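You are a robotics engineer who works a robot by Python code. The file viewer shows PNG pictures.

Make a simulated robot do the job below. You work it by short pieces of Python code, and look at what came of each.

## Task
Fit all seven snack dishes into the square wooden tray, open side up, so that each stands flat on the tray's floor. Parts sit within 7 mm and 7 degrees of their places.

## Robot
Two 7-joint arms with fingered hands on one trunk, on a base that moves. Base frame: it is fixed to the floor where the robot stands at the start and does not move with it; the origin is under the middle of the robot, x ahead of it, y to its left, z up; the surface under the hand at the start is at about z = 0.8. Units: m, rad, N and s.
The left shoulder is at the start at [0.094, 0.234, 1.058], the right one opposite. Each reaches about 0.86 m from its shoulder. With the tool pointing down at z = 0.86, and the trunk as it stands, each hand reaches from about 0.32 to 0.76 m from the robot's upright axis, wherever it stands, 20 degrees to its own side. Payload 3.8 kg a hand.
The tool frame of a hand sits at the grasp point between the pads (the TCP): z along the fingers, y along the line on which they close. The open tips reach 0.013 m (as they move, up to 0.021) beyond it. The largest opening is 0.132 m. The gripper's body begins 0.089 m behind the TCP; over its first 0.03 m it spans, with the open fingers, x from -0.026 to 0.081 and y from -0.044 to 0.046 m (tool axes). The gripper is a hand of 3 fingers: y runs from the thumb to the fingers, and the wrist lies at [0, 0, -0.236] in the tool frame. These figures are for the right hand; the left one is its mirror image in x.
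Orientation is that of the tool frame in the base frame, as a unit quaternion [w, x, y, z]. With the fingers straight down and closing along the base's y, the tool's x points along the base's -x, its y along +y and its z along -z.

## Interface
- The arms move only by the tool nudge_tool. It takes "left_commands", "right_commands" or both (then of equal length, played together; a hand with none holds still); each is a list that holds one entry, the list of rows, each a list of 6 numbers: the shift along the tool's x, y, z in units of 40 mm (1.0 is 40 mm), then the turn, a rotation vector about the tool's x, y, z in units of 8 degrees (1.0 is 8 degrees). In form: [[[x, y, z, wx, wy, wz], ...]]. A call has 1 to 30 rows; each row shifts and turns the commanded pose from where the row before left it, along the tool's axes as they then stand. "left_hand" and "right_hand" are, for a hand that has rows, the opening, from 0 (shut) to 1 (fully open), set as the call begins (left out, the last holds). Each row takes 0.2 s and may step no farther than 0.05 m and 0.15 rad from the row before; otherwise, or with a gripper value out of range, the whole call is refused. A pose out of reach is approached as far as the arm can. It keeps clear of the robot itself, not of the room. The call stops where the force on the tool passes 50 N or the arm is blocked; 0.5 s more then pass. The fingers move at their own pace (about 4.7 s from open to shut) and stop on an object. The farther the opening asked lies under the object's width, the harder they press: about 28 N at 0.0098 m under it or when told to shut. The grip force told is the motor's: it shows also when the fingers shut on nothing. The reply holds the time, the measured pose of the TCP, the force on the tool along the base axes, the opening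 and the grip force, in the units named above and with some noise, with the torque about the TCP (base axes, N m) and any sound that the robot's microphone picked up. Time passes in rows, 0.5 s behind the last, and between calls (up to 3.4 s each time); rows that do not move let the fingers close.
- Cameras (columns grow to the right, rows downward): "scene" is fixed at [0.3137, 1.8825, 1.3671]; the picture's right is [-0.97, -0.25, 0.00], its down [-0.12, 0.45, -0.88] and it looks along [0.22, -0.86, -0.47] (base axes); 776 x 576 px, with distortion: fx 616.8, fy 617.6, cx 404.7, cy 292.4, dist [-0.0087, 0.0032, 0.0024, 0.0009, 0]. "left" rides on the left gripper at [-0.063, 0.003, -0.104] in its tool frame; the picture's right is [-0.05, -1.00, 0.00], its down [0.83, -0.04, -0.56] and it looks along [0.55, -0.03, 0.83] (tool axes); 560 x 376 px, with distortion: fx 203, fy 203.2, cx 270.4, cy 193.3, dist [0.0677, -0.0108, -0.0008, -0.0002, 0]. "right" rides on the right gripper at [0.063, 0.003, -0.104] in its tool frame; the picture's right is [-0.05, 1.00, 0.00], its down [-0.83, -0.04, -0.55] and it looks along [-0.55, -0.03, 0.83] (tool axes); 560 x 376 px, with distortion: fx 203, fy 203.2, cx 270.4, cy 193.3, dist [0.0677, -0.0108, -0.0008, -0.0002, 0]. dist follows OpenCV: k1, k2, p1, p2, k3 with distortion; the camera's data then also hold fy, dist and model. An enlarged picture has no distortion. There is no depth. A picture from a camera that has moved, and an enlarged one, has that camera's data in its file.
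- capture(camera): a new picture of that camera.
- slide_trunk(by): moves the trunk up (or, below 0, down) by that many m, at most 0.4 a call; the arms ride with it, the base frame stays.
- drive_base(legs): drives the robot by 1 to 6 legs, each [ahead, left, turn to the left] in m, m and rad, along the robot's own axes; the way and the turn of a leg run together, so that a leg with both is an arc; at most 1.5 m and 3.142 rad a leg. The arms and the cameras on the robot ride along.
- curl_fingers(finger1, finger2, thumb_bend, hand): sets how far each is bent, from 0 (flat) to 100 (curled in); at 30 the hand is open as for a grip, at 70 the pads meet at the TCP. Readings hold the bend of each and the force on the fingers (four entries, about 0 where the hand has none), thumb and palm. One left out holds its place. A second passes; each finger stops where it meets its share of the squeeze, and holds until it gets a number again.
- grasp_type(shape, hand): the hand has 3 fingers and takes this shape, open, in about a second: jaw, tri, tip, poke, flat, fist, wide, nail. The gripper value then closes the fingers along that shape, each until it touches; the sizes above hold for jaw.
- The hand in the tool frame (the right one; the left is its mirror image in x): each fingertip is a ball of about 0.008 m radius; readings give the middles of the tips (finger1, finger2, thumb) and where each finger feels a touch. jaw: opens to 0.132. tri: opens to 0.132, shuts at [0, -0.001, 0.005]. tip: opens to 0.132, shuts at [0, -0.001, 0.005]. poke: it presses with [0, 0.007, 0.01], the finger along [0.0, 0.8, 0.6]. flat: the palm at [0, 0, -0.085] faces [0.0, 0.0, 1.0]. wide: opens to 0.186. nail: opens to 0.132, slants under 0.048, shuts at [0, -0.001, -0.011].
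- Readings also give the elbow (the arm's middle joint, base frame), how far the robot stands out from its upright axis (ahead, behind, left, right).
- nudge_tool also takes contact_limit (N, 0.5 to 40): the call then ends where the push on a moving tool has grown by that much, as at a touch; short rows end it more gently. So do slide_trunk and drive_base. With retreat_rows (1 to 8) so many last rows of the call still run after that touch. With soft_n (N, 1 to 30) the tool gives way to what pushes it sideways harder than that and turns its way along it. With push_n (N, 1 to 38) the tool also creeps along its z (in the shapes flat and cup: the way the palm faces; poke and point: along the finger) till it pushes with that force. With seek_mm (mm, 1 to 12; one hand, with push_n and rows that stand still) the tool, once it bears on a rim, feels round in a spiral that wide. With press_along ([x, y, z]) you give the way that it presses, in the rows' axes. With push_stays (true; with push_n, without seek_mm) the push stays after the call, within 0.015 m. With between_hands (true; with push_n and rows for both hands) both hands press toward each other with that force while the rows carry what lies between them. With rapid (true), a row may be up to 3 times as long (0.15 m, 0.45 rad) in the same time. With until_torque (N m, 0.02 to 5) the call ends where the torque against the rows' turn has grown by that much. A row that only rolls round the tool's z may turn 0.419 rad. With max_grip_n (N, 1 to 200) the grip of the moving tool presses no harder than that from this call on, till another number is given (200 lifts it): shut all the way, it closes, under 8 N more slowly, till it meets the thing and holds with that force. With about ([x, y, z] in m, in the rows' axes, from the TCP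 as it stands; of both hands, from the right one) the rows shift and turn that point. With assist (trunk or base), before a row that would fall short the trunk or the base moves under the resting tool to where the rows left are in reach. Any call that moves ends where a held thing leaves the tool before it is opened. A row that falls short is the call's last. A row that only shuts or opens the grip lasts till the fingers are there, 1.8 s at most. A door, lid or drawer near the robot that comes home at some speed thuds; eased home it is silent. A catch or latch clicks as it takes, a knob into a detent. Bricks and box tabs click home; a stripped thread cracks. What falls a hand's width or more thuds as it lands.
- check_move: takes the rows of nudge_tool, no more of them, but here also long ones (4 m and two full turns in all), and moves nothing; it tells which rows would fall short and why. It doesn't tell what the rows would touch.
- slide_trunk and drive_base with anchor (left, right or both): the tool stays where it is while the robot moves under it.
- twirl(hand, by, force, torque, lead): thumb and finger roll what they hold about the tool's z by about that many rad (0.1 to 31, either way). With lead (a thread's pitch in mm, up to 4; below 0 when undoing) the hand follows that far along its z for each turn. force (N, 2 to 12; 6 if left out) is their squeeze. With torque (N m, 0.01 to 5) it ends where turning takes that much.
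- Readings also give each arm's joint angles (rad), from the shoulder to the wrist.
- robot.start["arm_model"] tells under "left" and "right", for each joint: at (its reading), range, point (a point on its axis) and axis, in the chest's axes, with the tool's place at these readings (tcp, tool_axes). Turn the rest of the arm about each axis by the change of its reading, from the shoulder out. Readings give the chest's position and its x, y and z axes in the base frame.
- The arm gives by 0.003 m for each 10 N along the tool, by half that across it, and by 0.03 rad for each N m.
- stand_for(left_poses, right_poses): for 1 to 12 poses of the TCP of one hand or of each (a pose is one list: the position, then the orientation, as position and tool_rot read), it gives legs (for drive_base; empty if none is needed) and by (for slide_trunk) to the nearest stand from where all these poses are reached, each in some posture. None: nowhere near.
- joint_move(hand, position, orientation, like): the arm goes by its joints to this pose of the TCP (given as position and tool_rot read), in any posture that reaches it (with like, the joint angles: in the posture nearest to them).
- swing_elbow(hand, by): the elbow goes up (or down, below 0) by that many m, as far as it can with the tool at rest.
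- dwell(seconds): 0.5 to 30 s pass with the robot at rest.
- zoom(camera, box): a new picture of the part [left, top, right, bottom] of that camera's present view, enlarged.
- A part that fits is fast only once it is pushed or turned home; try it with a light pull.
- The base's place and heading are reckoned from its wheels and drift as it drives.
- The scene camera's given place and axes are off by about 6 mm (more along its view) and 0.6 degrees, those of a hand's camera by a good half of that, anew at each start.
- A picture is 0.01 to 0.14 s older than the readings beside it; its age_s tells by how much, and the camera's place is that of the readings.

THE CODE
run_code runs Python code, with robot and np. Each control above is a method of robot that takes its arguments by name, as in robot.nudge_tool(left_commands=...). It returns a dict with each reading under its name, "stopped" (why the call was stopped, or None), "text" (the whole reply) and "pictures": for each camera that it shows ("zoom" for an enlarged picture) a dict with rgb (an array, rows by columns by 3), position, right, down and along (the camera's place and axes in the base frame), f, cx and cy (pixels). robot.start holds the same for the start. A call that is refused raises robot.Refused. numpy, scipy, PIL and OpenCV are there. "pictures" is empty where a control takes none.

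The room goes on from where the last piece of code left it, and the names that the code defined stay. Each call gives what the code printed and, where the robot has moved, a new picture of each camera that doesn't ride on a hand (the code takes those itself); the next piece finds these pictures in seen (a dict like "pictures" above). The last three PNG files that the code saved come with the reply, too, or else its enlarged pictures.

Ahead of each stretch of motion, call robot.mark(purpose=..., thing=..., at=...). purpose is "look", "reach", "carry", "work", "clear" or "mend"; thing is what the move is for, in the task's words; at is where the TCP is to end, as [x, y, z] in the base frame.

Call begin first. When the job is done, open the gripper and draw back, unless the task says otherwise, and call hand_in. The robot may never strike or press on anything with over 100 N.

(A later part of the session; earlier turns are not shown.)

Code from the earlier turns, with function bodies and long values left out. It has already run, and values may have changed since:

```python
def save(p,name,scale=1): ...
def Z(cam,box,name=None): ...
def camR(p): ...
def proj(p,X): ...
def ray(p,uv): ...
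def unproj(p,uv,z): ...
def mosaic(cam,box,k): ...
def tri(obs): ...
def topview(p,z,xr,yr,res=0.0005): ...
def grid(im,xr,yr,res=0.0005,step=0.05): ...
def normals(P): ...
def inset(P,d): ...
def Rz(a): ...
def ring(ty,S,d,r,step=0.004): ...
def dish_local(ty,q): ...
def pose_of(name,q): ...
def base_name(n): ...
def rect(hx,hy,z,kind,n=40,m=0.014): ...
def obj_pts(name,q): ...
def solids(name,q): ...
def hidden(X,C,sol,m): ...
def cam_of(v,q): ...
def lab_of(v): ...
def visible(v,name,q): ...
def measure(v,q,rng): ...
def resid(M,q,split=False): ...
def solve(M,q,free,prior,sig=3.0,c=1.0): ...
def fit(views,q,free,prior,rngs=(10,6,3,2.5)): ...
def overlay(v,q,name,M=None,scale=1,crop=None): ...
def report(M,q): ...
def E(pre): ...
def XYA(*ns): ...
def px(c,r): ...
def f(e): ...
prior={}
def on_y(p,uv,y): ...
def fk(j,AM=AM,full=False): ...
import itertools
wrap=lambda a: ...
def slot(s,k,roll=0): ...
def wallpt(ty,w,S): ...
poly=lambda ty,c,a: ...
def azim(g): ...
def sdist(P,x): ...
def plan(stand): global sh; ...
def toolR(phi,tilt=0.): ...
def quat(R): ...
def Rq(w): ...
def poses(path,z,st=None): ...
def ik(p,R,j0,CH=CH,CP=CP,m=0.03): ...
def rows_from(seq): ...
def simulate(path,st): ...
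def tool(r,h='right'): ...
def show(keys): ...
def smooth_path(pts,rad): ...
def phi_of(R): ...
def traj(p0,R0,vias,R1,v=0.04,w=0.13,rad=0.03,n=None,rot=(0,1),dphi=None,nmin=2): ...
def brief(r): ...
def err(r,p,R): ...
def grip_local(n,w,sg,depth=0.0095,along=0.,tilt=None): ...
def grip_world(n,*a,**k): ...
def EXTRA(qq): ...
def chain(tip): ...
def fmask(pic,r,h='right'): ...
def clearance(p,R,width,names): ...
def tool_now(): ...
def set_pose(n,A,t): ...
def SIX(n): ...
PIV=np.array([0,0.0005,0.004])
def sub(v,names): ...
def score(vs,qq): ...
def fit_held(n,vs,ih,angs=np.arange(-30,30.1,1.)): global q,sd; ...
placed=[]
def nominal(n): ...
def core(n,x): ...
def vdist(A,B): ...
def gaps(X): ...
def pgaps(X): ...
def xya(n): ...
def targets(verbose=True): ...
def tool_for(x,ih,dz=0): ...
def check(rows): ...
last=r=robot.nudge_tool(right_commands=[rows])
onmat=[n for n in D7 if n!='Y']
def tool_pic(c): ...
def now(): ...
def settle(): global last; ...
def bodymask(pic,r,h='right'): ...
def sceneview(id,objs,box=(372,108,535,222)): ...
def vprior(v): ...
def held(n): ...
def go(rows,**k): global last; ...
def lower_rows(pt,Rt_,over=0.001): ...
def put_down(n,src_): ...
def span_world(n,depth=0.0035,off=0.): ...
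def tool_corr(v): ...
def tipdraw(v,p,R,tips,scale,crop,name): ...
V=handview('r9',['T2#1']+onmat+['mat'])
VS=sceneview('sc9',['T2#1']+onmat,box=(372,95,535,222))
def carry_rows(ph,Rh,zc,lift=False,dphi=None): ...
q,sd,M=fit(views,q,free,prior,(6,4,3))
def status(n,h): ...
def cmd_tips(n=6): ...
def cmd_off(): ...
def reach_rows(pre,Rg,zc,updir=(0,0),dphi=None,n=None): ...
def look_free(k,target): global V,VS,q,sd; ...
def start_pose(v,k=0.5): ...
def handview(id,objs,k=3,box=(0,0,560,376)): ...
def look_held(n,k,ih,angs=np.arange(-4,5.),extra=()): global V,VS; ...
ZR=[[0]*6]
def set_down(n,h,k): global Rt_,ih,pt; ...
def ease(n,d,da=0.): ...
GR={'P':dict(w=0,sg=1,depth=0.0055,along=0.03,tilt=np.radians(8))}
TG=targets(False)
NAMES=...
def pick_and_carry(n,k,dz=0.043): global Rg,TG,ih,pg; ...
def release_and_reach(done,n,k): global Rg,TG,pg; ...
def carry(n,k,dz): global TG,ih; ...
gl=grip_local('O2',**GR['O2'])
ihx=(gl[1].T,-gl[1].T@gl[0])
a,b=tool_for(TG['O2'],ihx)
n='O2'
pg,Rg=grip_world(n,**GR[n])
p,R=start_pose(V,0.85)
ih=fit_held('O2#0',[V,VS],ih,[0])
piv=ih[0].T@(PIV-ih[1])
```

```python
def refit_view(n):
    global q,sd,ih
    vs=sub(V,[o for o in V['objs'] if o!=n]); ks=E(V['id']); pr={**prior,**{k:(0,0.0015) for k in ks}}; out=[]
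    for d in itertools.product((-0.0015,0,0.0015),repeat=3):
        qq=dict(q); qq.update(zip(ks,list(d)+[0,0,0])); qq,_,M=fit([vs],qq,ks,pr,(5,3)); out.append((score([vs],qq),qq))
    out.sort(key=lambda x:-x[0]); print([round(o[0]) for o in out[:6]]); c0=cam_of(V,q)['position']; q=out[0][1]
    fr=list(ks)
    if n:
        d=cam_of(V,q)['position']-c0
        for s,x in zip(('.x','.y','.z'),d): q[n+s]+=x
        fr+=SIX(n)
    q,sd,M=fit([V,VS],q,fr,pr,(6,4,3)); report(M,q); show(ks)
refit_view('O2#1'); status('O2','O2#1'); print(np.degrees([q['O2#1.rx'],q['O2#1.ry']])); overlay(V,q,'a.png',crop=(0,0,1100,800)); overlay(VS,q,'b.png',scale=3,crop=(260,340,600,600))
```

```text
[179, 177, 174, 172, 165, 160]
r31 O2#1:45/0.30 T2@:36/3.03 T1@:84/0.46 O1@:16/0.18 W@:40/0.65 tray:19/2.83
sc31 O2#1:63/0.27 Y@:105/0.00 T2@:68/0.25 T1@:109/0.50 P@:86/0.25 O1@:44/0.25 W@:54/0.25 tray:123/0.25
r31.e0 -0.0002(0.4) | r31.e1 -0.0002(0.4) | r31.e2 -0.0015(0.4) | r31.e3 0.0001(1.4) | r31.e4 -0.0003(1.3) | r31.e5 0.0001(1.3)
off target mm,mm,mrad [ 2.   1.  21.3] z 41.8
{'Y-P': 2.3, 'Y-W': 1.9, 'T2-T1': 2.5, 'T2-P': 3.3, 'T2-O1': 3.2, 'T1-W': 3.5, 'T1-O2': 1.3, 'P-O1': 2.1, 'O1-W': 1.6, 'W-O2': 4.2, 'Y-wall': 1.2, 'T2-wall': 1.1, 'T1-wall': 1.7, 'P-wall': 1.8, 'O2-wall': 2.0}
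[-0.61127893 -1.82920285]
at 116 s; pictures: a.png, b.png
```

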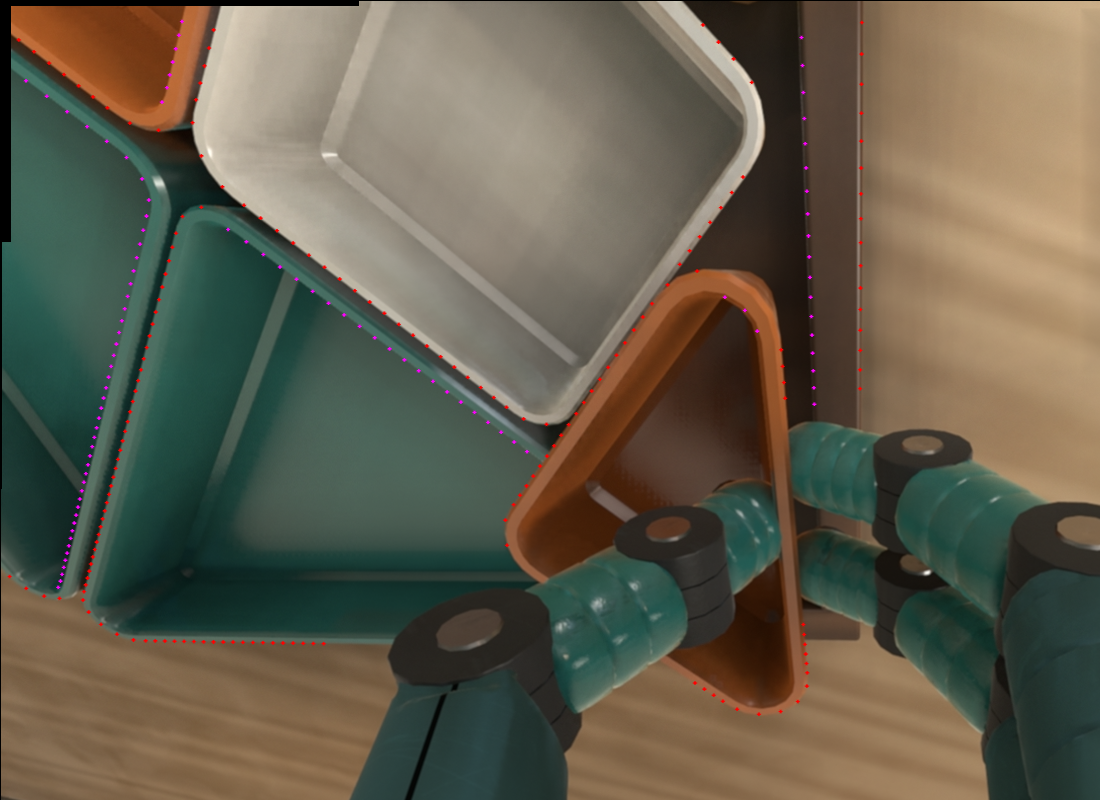

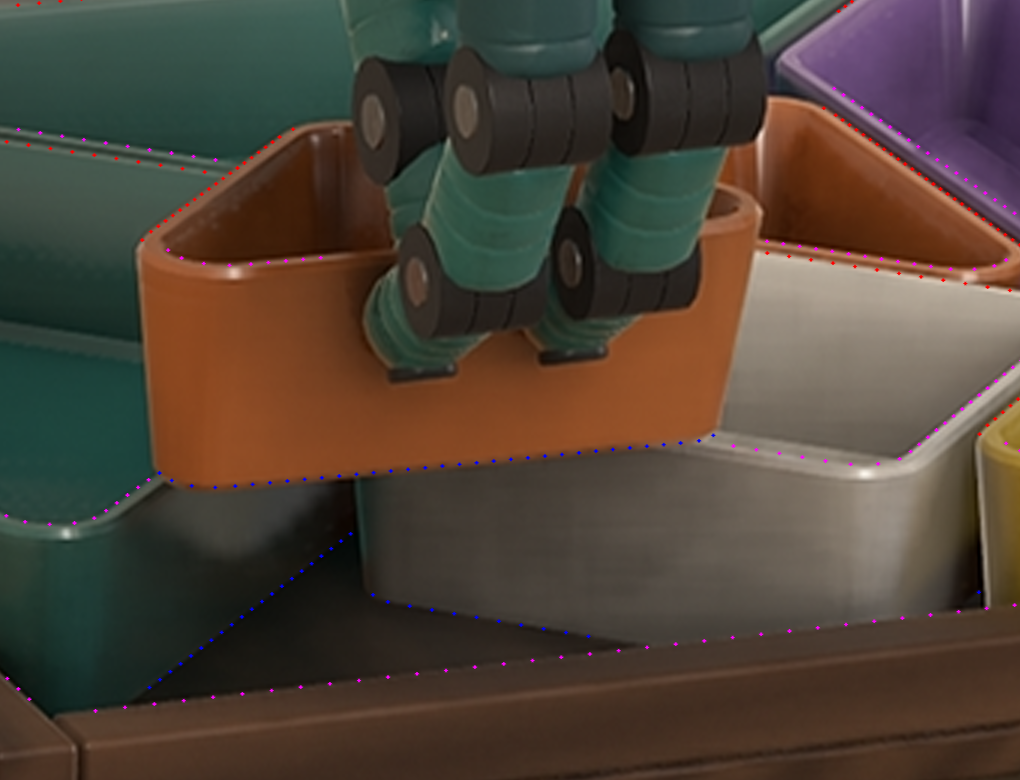

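```python
set_down('O2','O2#1',32); refit_view('O2#d'); status('O2','O2#d'); print(np.degrees([q['O2#d.rx'],q['O2#d.ry']])); overlay(V,q,'a.png'); overlay(VS,q,'b.png',scale=3,crop=(260,380,600,640)); print('commanded - actual',cmd_off()*1000)
```

```text
t; 118.8; stopped; None; position [0.5974, 0.4041, 0.8412]; wrist_force [-0.7, 0.2, 0.8]; ft_torque [0.02, -0.04, 0.01]; width 0.0019; gripper_force 28.0; finger forces [13.6, 11.7, 0.0, 0.0, 25.2, 0.0]; fingertips [[0.0122, 0.0054, 0.0045], [-0.0113, 0.0059, 0.0036], [-0.0003, -0.0082, 0.003]]; joint angles [2.149, 0.265, -1.339, 0.74, 1.607, -1.646, -0.764]; chest; [0.127, 0.1065, 1.0511]
  > right_touch: [[0.0111, 0.0013, 0.0042], [-0.0122, 0.0005, 0.0039], [-0.001, -0.0032, 0.0034]]
  > right joints allow a turn about the tool's z of: [3.665, -2.094]
pose error mm [-1.7 -1.5  1.4] deg [ 0.08  0.04 -0.19]
r32 O2#d:44/0.31 T1@:58/0.53 W@:27/0.53 tray:40/1.24
sc32 O2#d:32/0.04 Y@:105/0.00 T2@:67/0.25 T1@:113/0.50 P@:87/0.25 O1@:39/0.25 W@:37/0.25 tray:117/0.25
turn in hand deg [ 0.3  0.  -0.3] slip mm [-0.5  0.5  1. ] tilt [-0.1 -0.1] pivot in dish [-0.0004 -0.0191  0.0253]
r32.e0 0.0001(0.2) | r32.e1 -0.0004(0.2) | r32.e2 0.0003(0.4) | r32.e3 0.0003(0.9) | r32.e4 0.0001(1.0) | r32.e5 0.0003(0.9)
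off target mm,mm,mrad [-1.5 -0.9  1.3] z 0.5
{'Y-P': 2.3, 'Y-W': 1.9, 'T2-T1': 2.5, 'T2-P': 3.3, 'T2-O1': 3.2, 'T1-W': 3.5, 'T1-O2': 4.7, 'P-O1': 2.1, 'O1-W': 1.6, 'W-O2': 2.3, 'Y-wall': 1.2, 'T2-wall': 1.1, 'T1-wall': 1.7, 'P-wall': 1.8, 'O2-wall': 2.3}
[110, 109, 109, 109, 108, 107]
r32 O2#d:45/0.21 T1@:58/0.66 W@:26/0.30 tray:39/1.22
sc32 O2#d:31/0.02 Y@:105/0.00 T2@:67/0.25 T1@:113/0.50 P@:87/0.25 O1@:39/0.25 W@:37/0.25 tray:117/0.25
r32.e0 0.0002(0.3) | r32.e1 -0.0004(0.3) | r32.e2 0.0007(0.6) | r32.e3 0.0001(1.4) | r32.e4 0.0001(1.5) | r32.e5 0.0003(1.2)
off target mm,mm,mrad [-1.5 -0.7  0.3] z 0.5
{'Y-P': 2.3, 'Y-W': 1.9, 'T2-T1': 2.5, 'T2-P': 3.3, 'T2-O1': 3.2, 'T1-W': 3.5, 'T1-O2': 4.8, 'P-O1': 2.1, 'O1-W': 1.6, 'W-O2': 2.5, 'Y-wall': 1.2, 'T2-wall': 1.1, 'T1-wall': 1.7, 'P-wall': 1.8, 'O2-wall': 2.2}
[-0.15424034  0.30882675]
commanded - actual [ 0.89484475  0.73359317 -1.6498091 ]
at 119 s; pictures: scene, a.png, b.png
```

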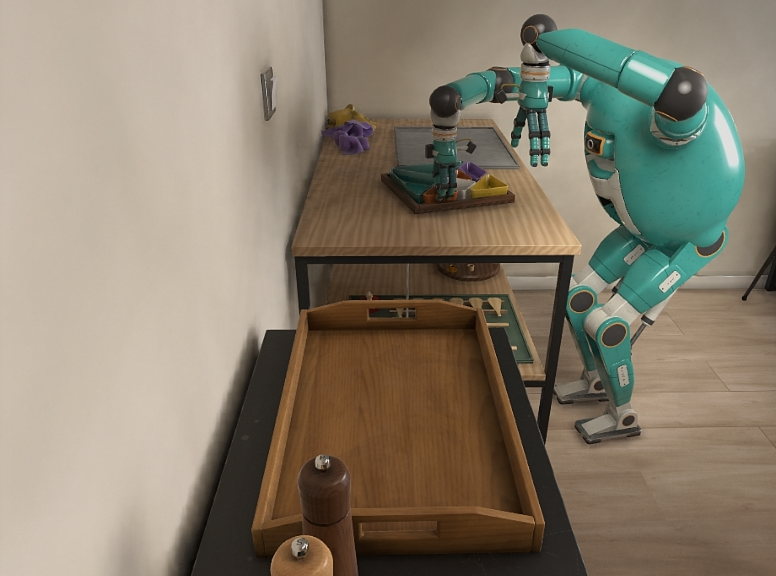

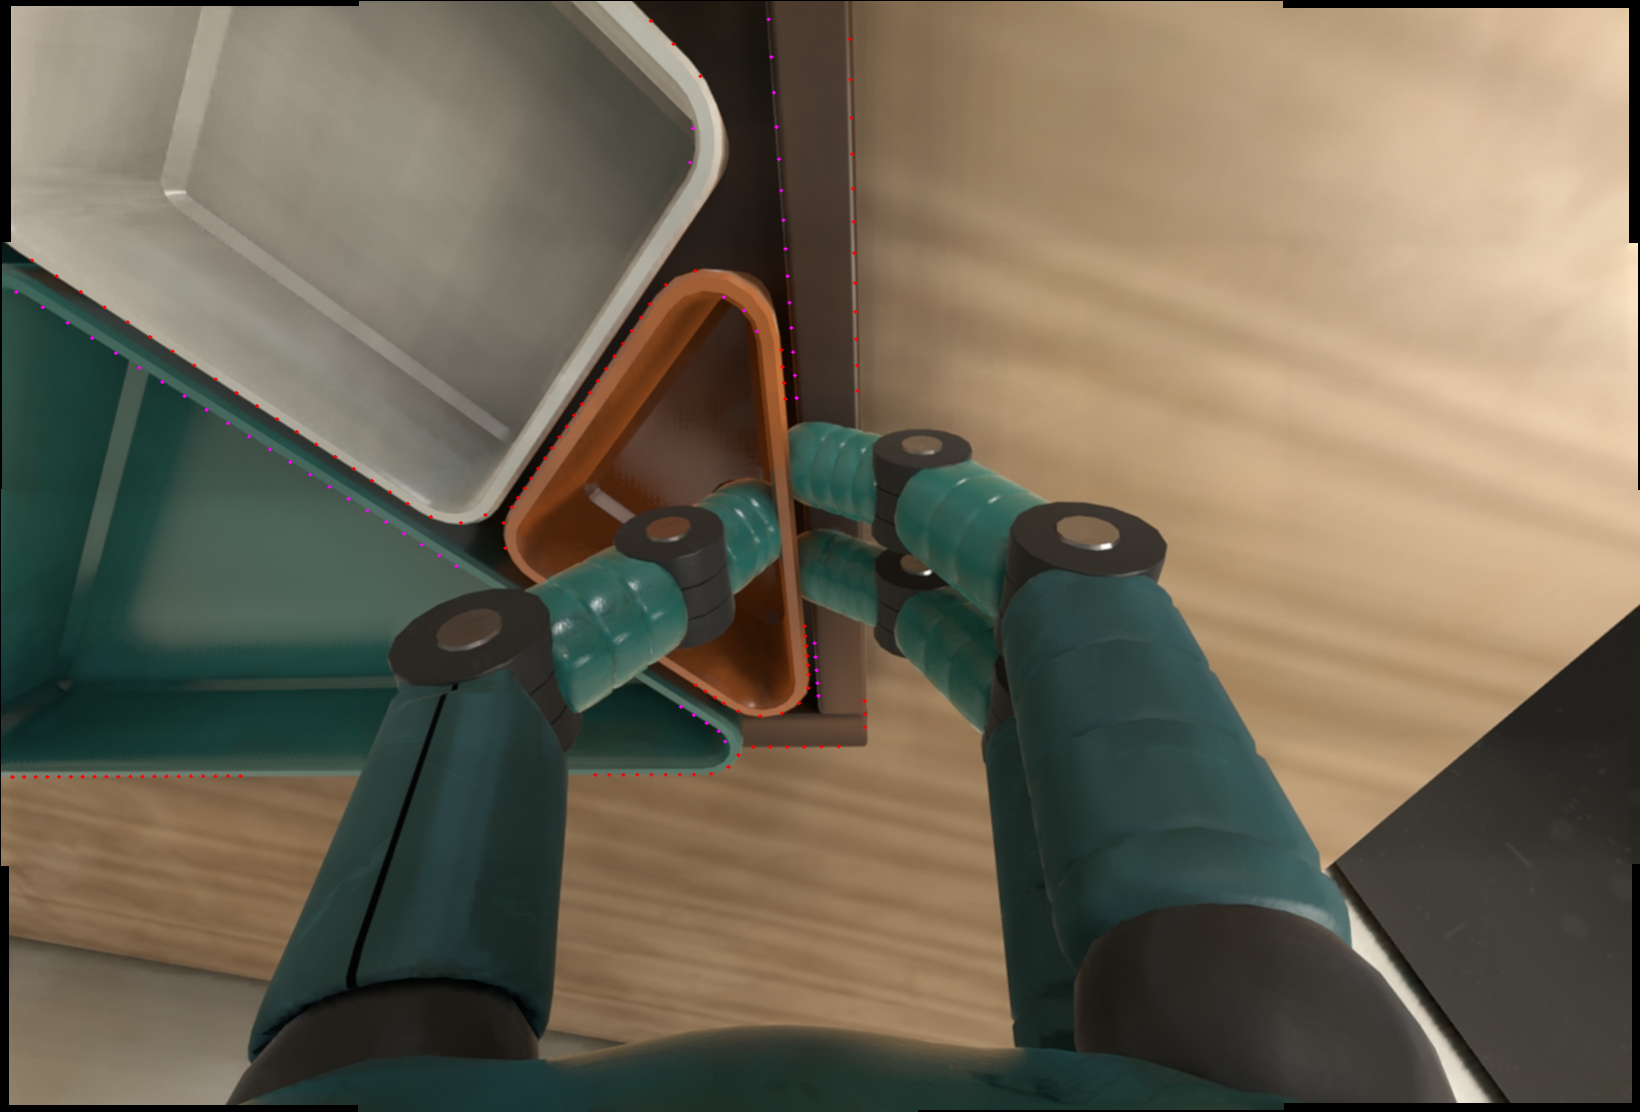

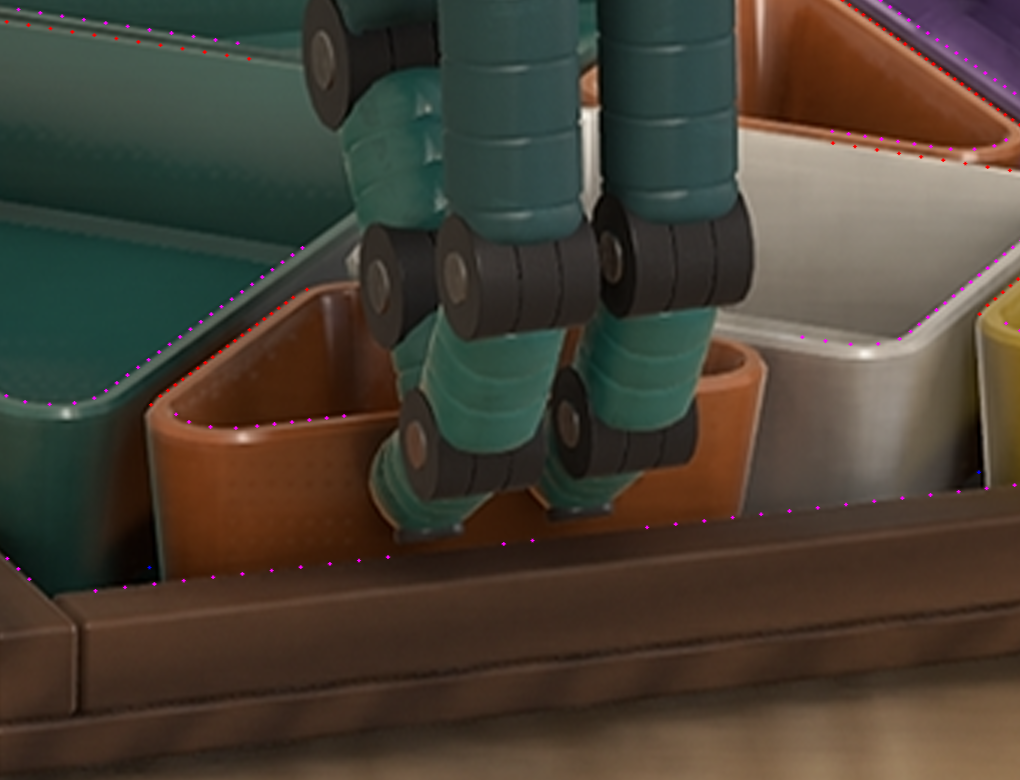

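```python
put_down('O2','O2#d'); p,R=tool(last); pe=np.array([0.49,0.14,1.0]); Re=toolR(np.radians(126))
robot.mark(purpose='clear',thing=NAMES['O2'],at=pe.tolist())
rows=ZR*4+traj(p,R,[p-R[:,2]*0.04],R,n=3); check(rows); go(rows,right_hand=0.016/0.132)
assert last['stopped'] is None and max(last['right_finger forces'])<1
p,R=tool(last); rows=traj(p,R,[p+(pe-p)*[0.3,0.3,0.5],pe],Re,n=19); check(rows); go(rows,right_hand=1.0)
PL=[x+'@' for x in placed]; V=handview('r40',PL+['tray','mat']); VS=sceneview('sc40',PL+['tray','mat']); vprior(V)
refit_view(None); old=xya('tray')
for n in PL: set_pose(n,*pose_of(n,q))
q,sd,M=fit([V,VS],q,E('r40')+XYA('tray')+sum([SIX(n) for n in PL],[]),prior,(3,2.5)); report(M,q)
print('tray moved',((xya('tray')-old)*1000).round(1))
for n in placed:
    d=xya(n+'@')-nominal(n); print(n,'off mm %.1f, turn deg %.1f, height over floor mm %.1f, tilt deg %.1f'%(np.linalg.norm(d[:2])*1000,np.degrees(wrap(d[2])),(q[n+'@.z']-q['zf'])*1000,np.degrees(np.hypot(q[n+'@.rx'],q[n+'@.ry']))))
save(V['pic'],'a.png',0.7); save(VS['pic'],'b.png',1.3); save(topview(cam_of(V,q),q['zf']+q['H'],(0.4,0.84),(0.04,0.48)),'c.png')
```

```text
t; 121.5; stopped; None; position [0.5969, 0.4079, 0.8804]; wrist_force [-0.9, 0.6, -0.8]; ft_torque [0.02, -0.02, 0.02]; width 0.0153; gripper_force 0.1; finger forces [0.1, 0.0, 0.1, 0.1, 0.1, 0.1]; fingertips [[0.012, 0.0153, 0.0051], [-0.0117, 0.0159, 0.0047], [-0.0005, -0.0166, 0.004]]; joint angles [2.208, 0.251, -1.306, 0.679, 1.618, -1.709, -0.794]; chest; [0.1271, 0.1066, 1.051]
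  > right joints allow a turn about the tool's z of: [3.84, -2.094]
t; 125.8; stopped; None; position [0.4898, 0.1396, 1.0005]; wrist_force [0.3, 0.0, 0.4]; ft_torque [0.01, 0.0, 0.0]; width 0.1312; gripper_force 0.1; finger forces [0.0, 0.0, 0.0, 0.0, 0.1, 0.0]; fingertips [[0.0115, 0.0737, 0.0047], [-0.0111, 0.0739, 0.0051], [-0.0001, -0.0754, 0.0043]]; joint angles [2.246, 1.194, -1.093, 2.107, 2.047, -1.765, -0.255]; chest; [0.1271, 0.1066, 1.0524]
  > right joints allow a turn about the tool's z of: [3.491, -2.793]
[848, 848, 847, 847, 846, 846]
r40 Y@:69/0.24 T2@:144/0.24 T1@:135/0.24 P@:116/0.26 O1@:78/0.26 W@:75/0.50 O2@:46/0.75 tray:122/0.24 mat:92/0.27
sc40 Y@:105/0.00 T2@:138/0.25 T1@:143/0.50 P@:102/0.25 O1@:75/0.25 W@:87/0.25 O2@:78/0.50 tray:123/0.25 mat:128/0.25
r40.e0 0.0010(0.5) | r40.e1 -0.0002(0.5) | r40.e2 0.0005(0.5) | r40.e3 0.0004(1.3) | r40.e4 0.0002(1.3) | r40.e5 -0.0008(1.0)
r40 Y@:69/0.24 T2@:144/0.24 T1@:144/0.27 P@:115/0.23 O1@:78/0.24 W@:81/0.38 O2@:46/0.29 tray:122/0.25 mat:91/0.51
sc40 Y@:105/0.03 T2@:134/0.24 T1@:143/0.28 P@:106/0.05 O1@:78/0.18 W@:88/0.23 O2@:78/0.12 tray:123/0.23 mat:128/0.25
tray moved [ 0.  -0.1 -1. ]
Y off mm 1.8, turn deg 0.4, height over floor mm -0.1, tilt deg 0.0
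T2 off mm 1.7, turn deg -0.1, height over floor mm -0.0, tilt deg 0.2
T1 off mm 1.0, turn deg 0.1, height over floor mm -0.1, tilt deg 0.2
P off mm 1.7, turn deg -0.0, height over floor mm -0.1, tilt deg 0.1
O1 off mm 1.8, turn deg -0.2, height over floor mm -0.1, tilt deg 0.2
W off mm 1.9, turn deg -0.0, height over floor mm 0.0, tilt deg 0.1
O2 off mm 2.1, turn deg 0.2, height over floor mm -0.1, tilt deg 0.1
at 126 s; pictures: scene, a.png, b.png, c.png
```

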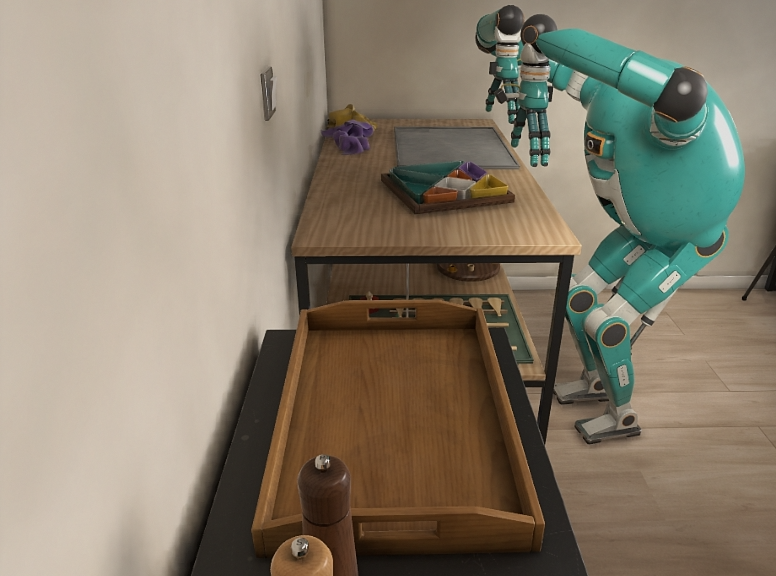

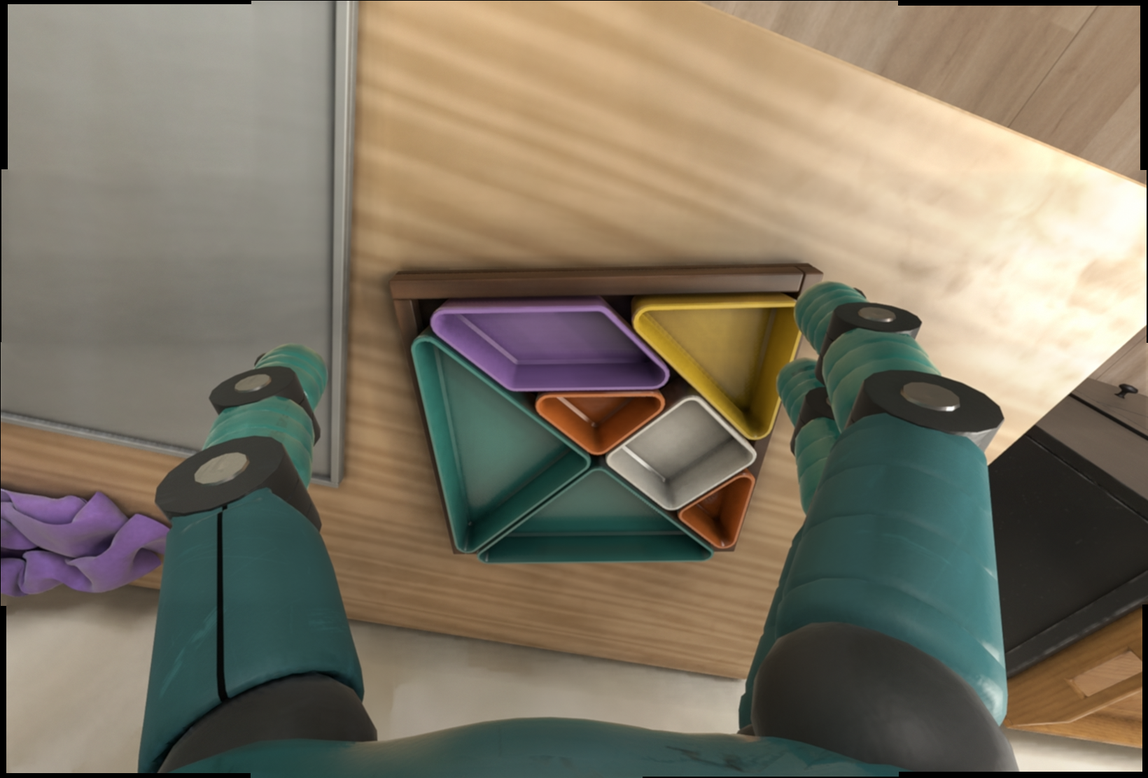

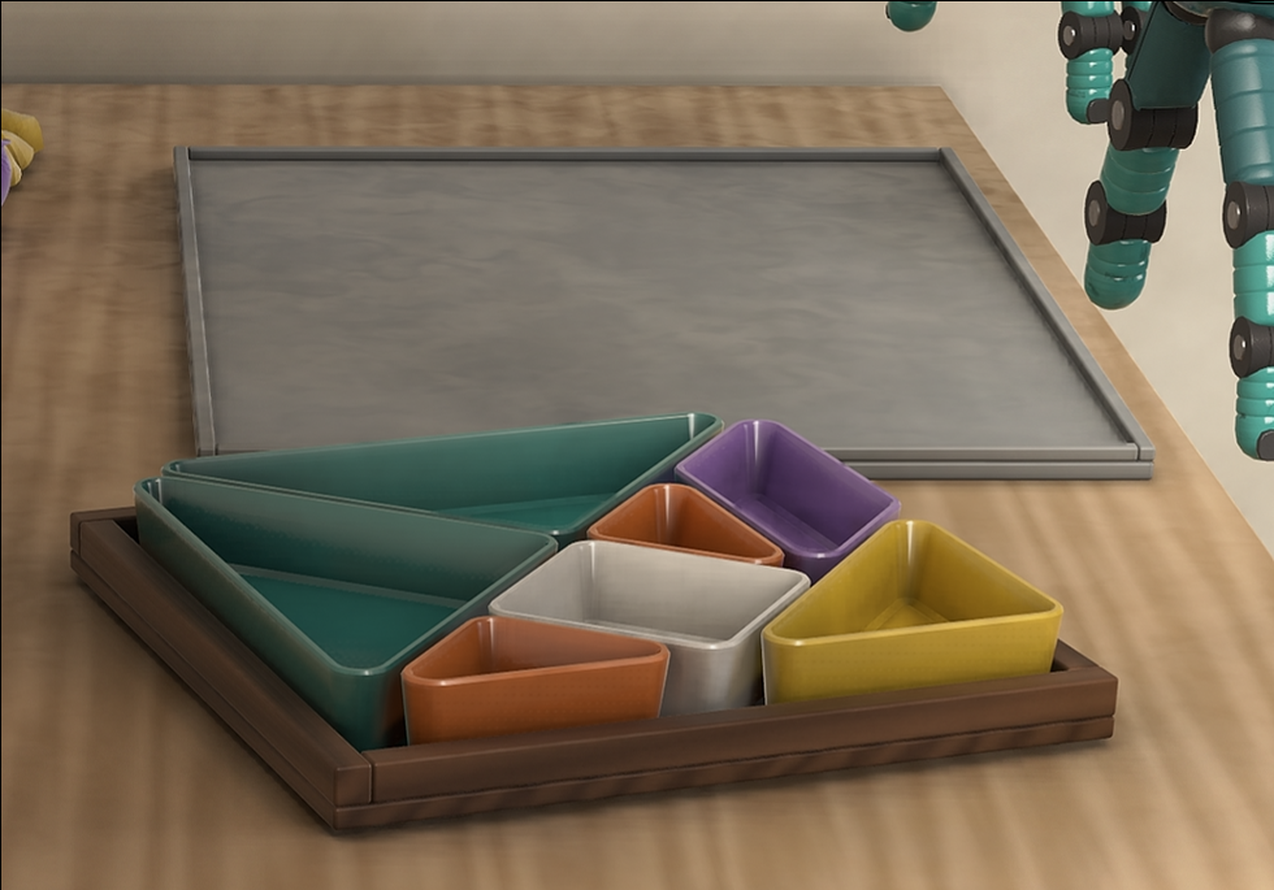

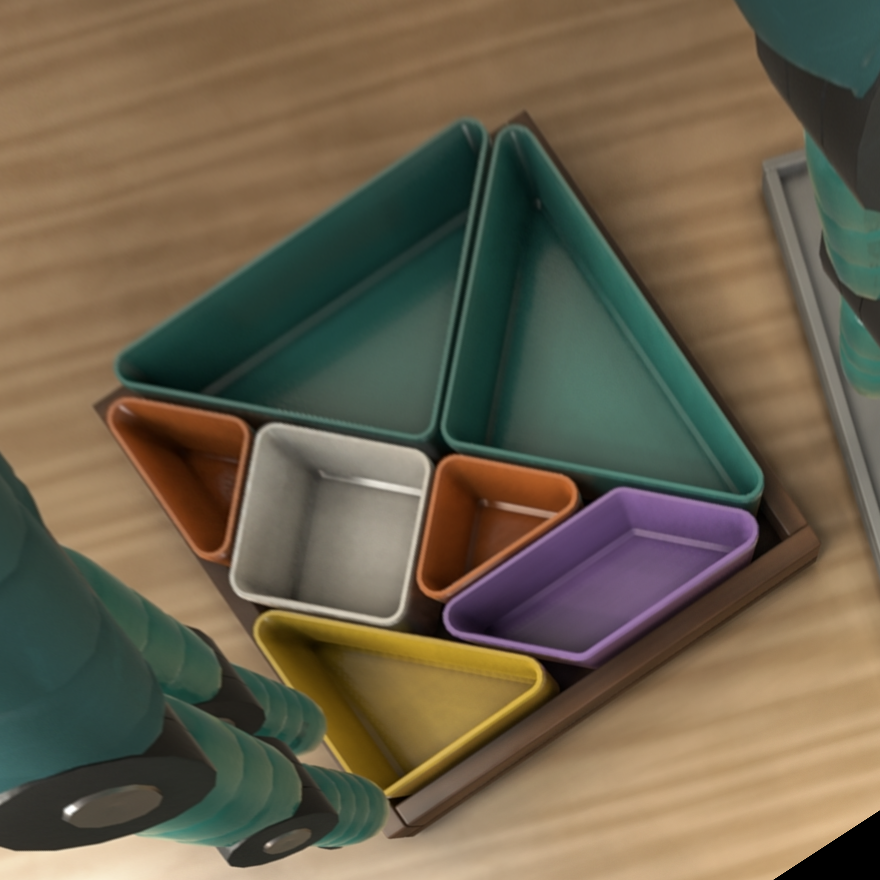

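Request:
hand_in()

```text
Handed in.
```

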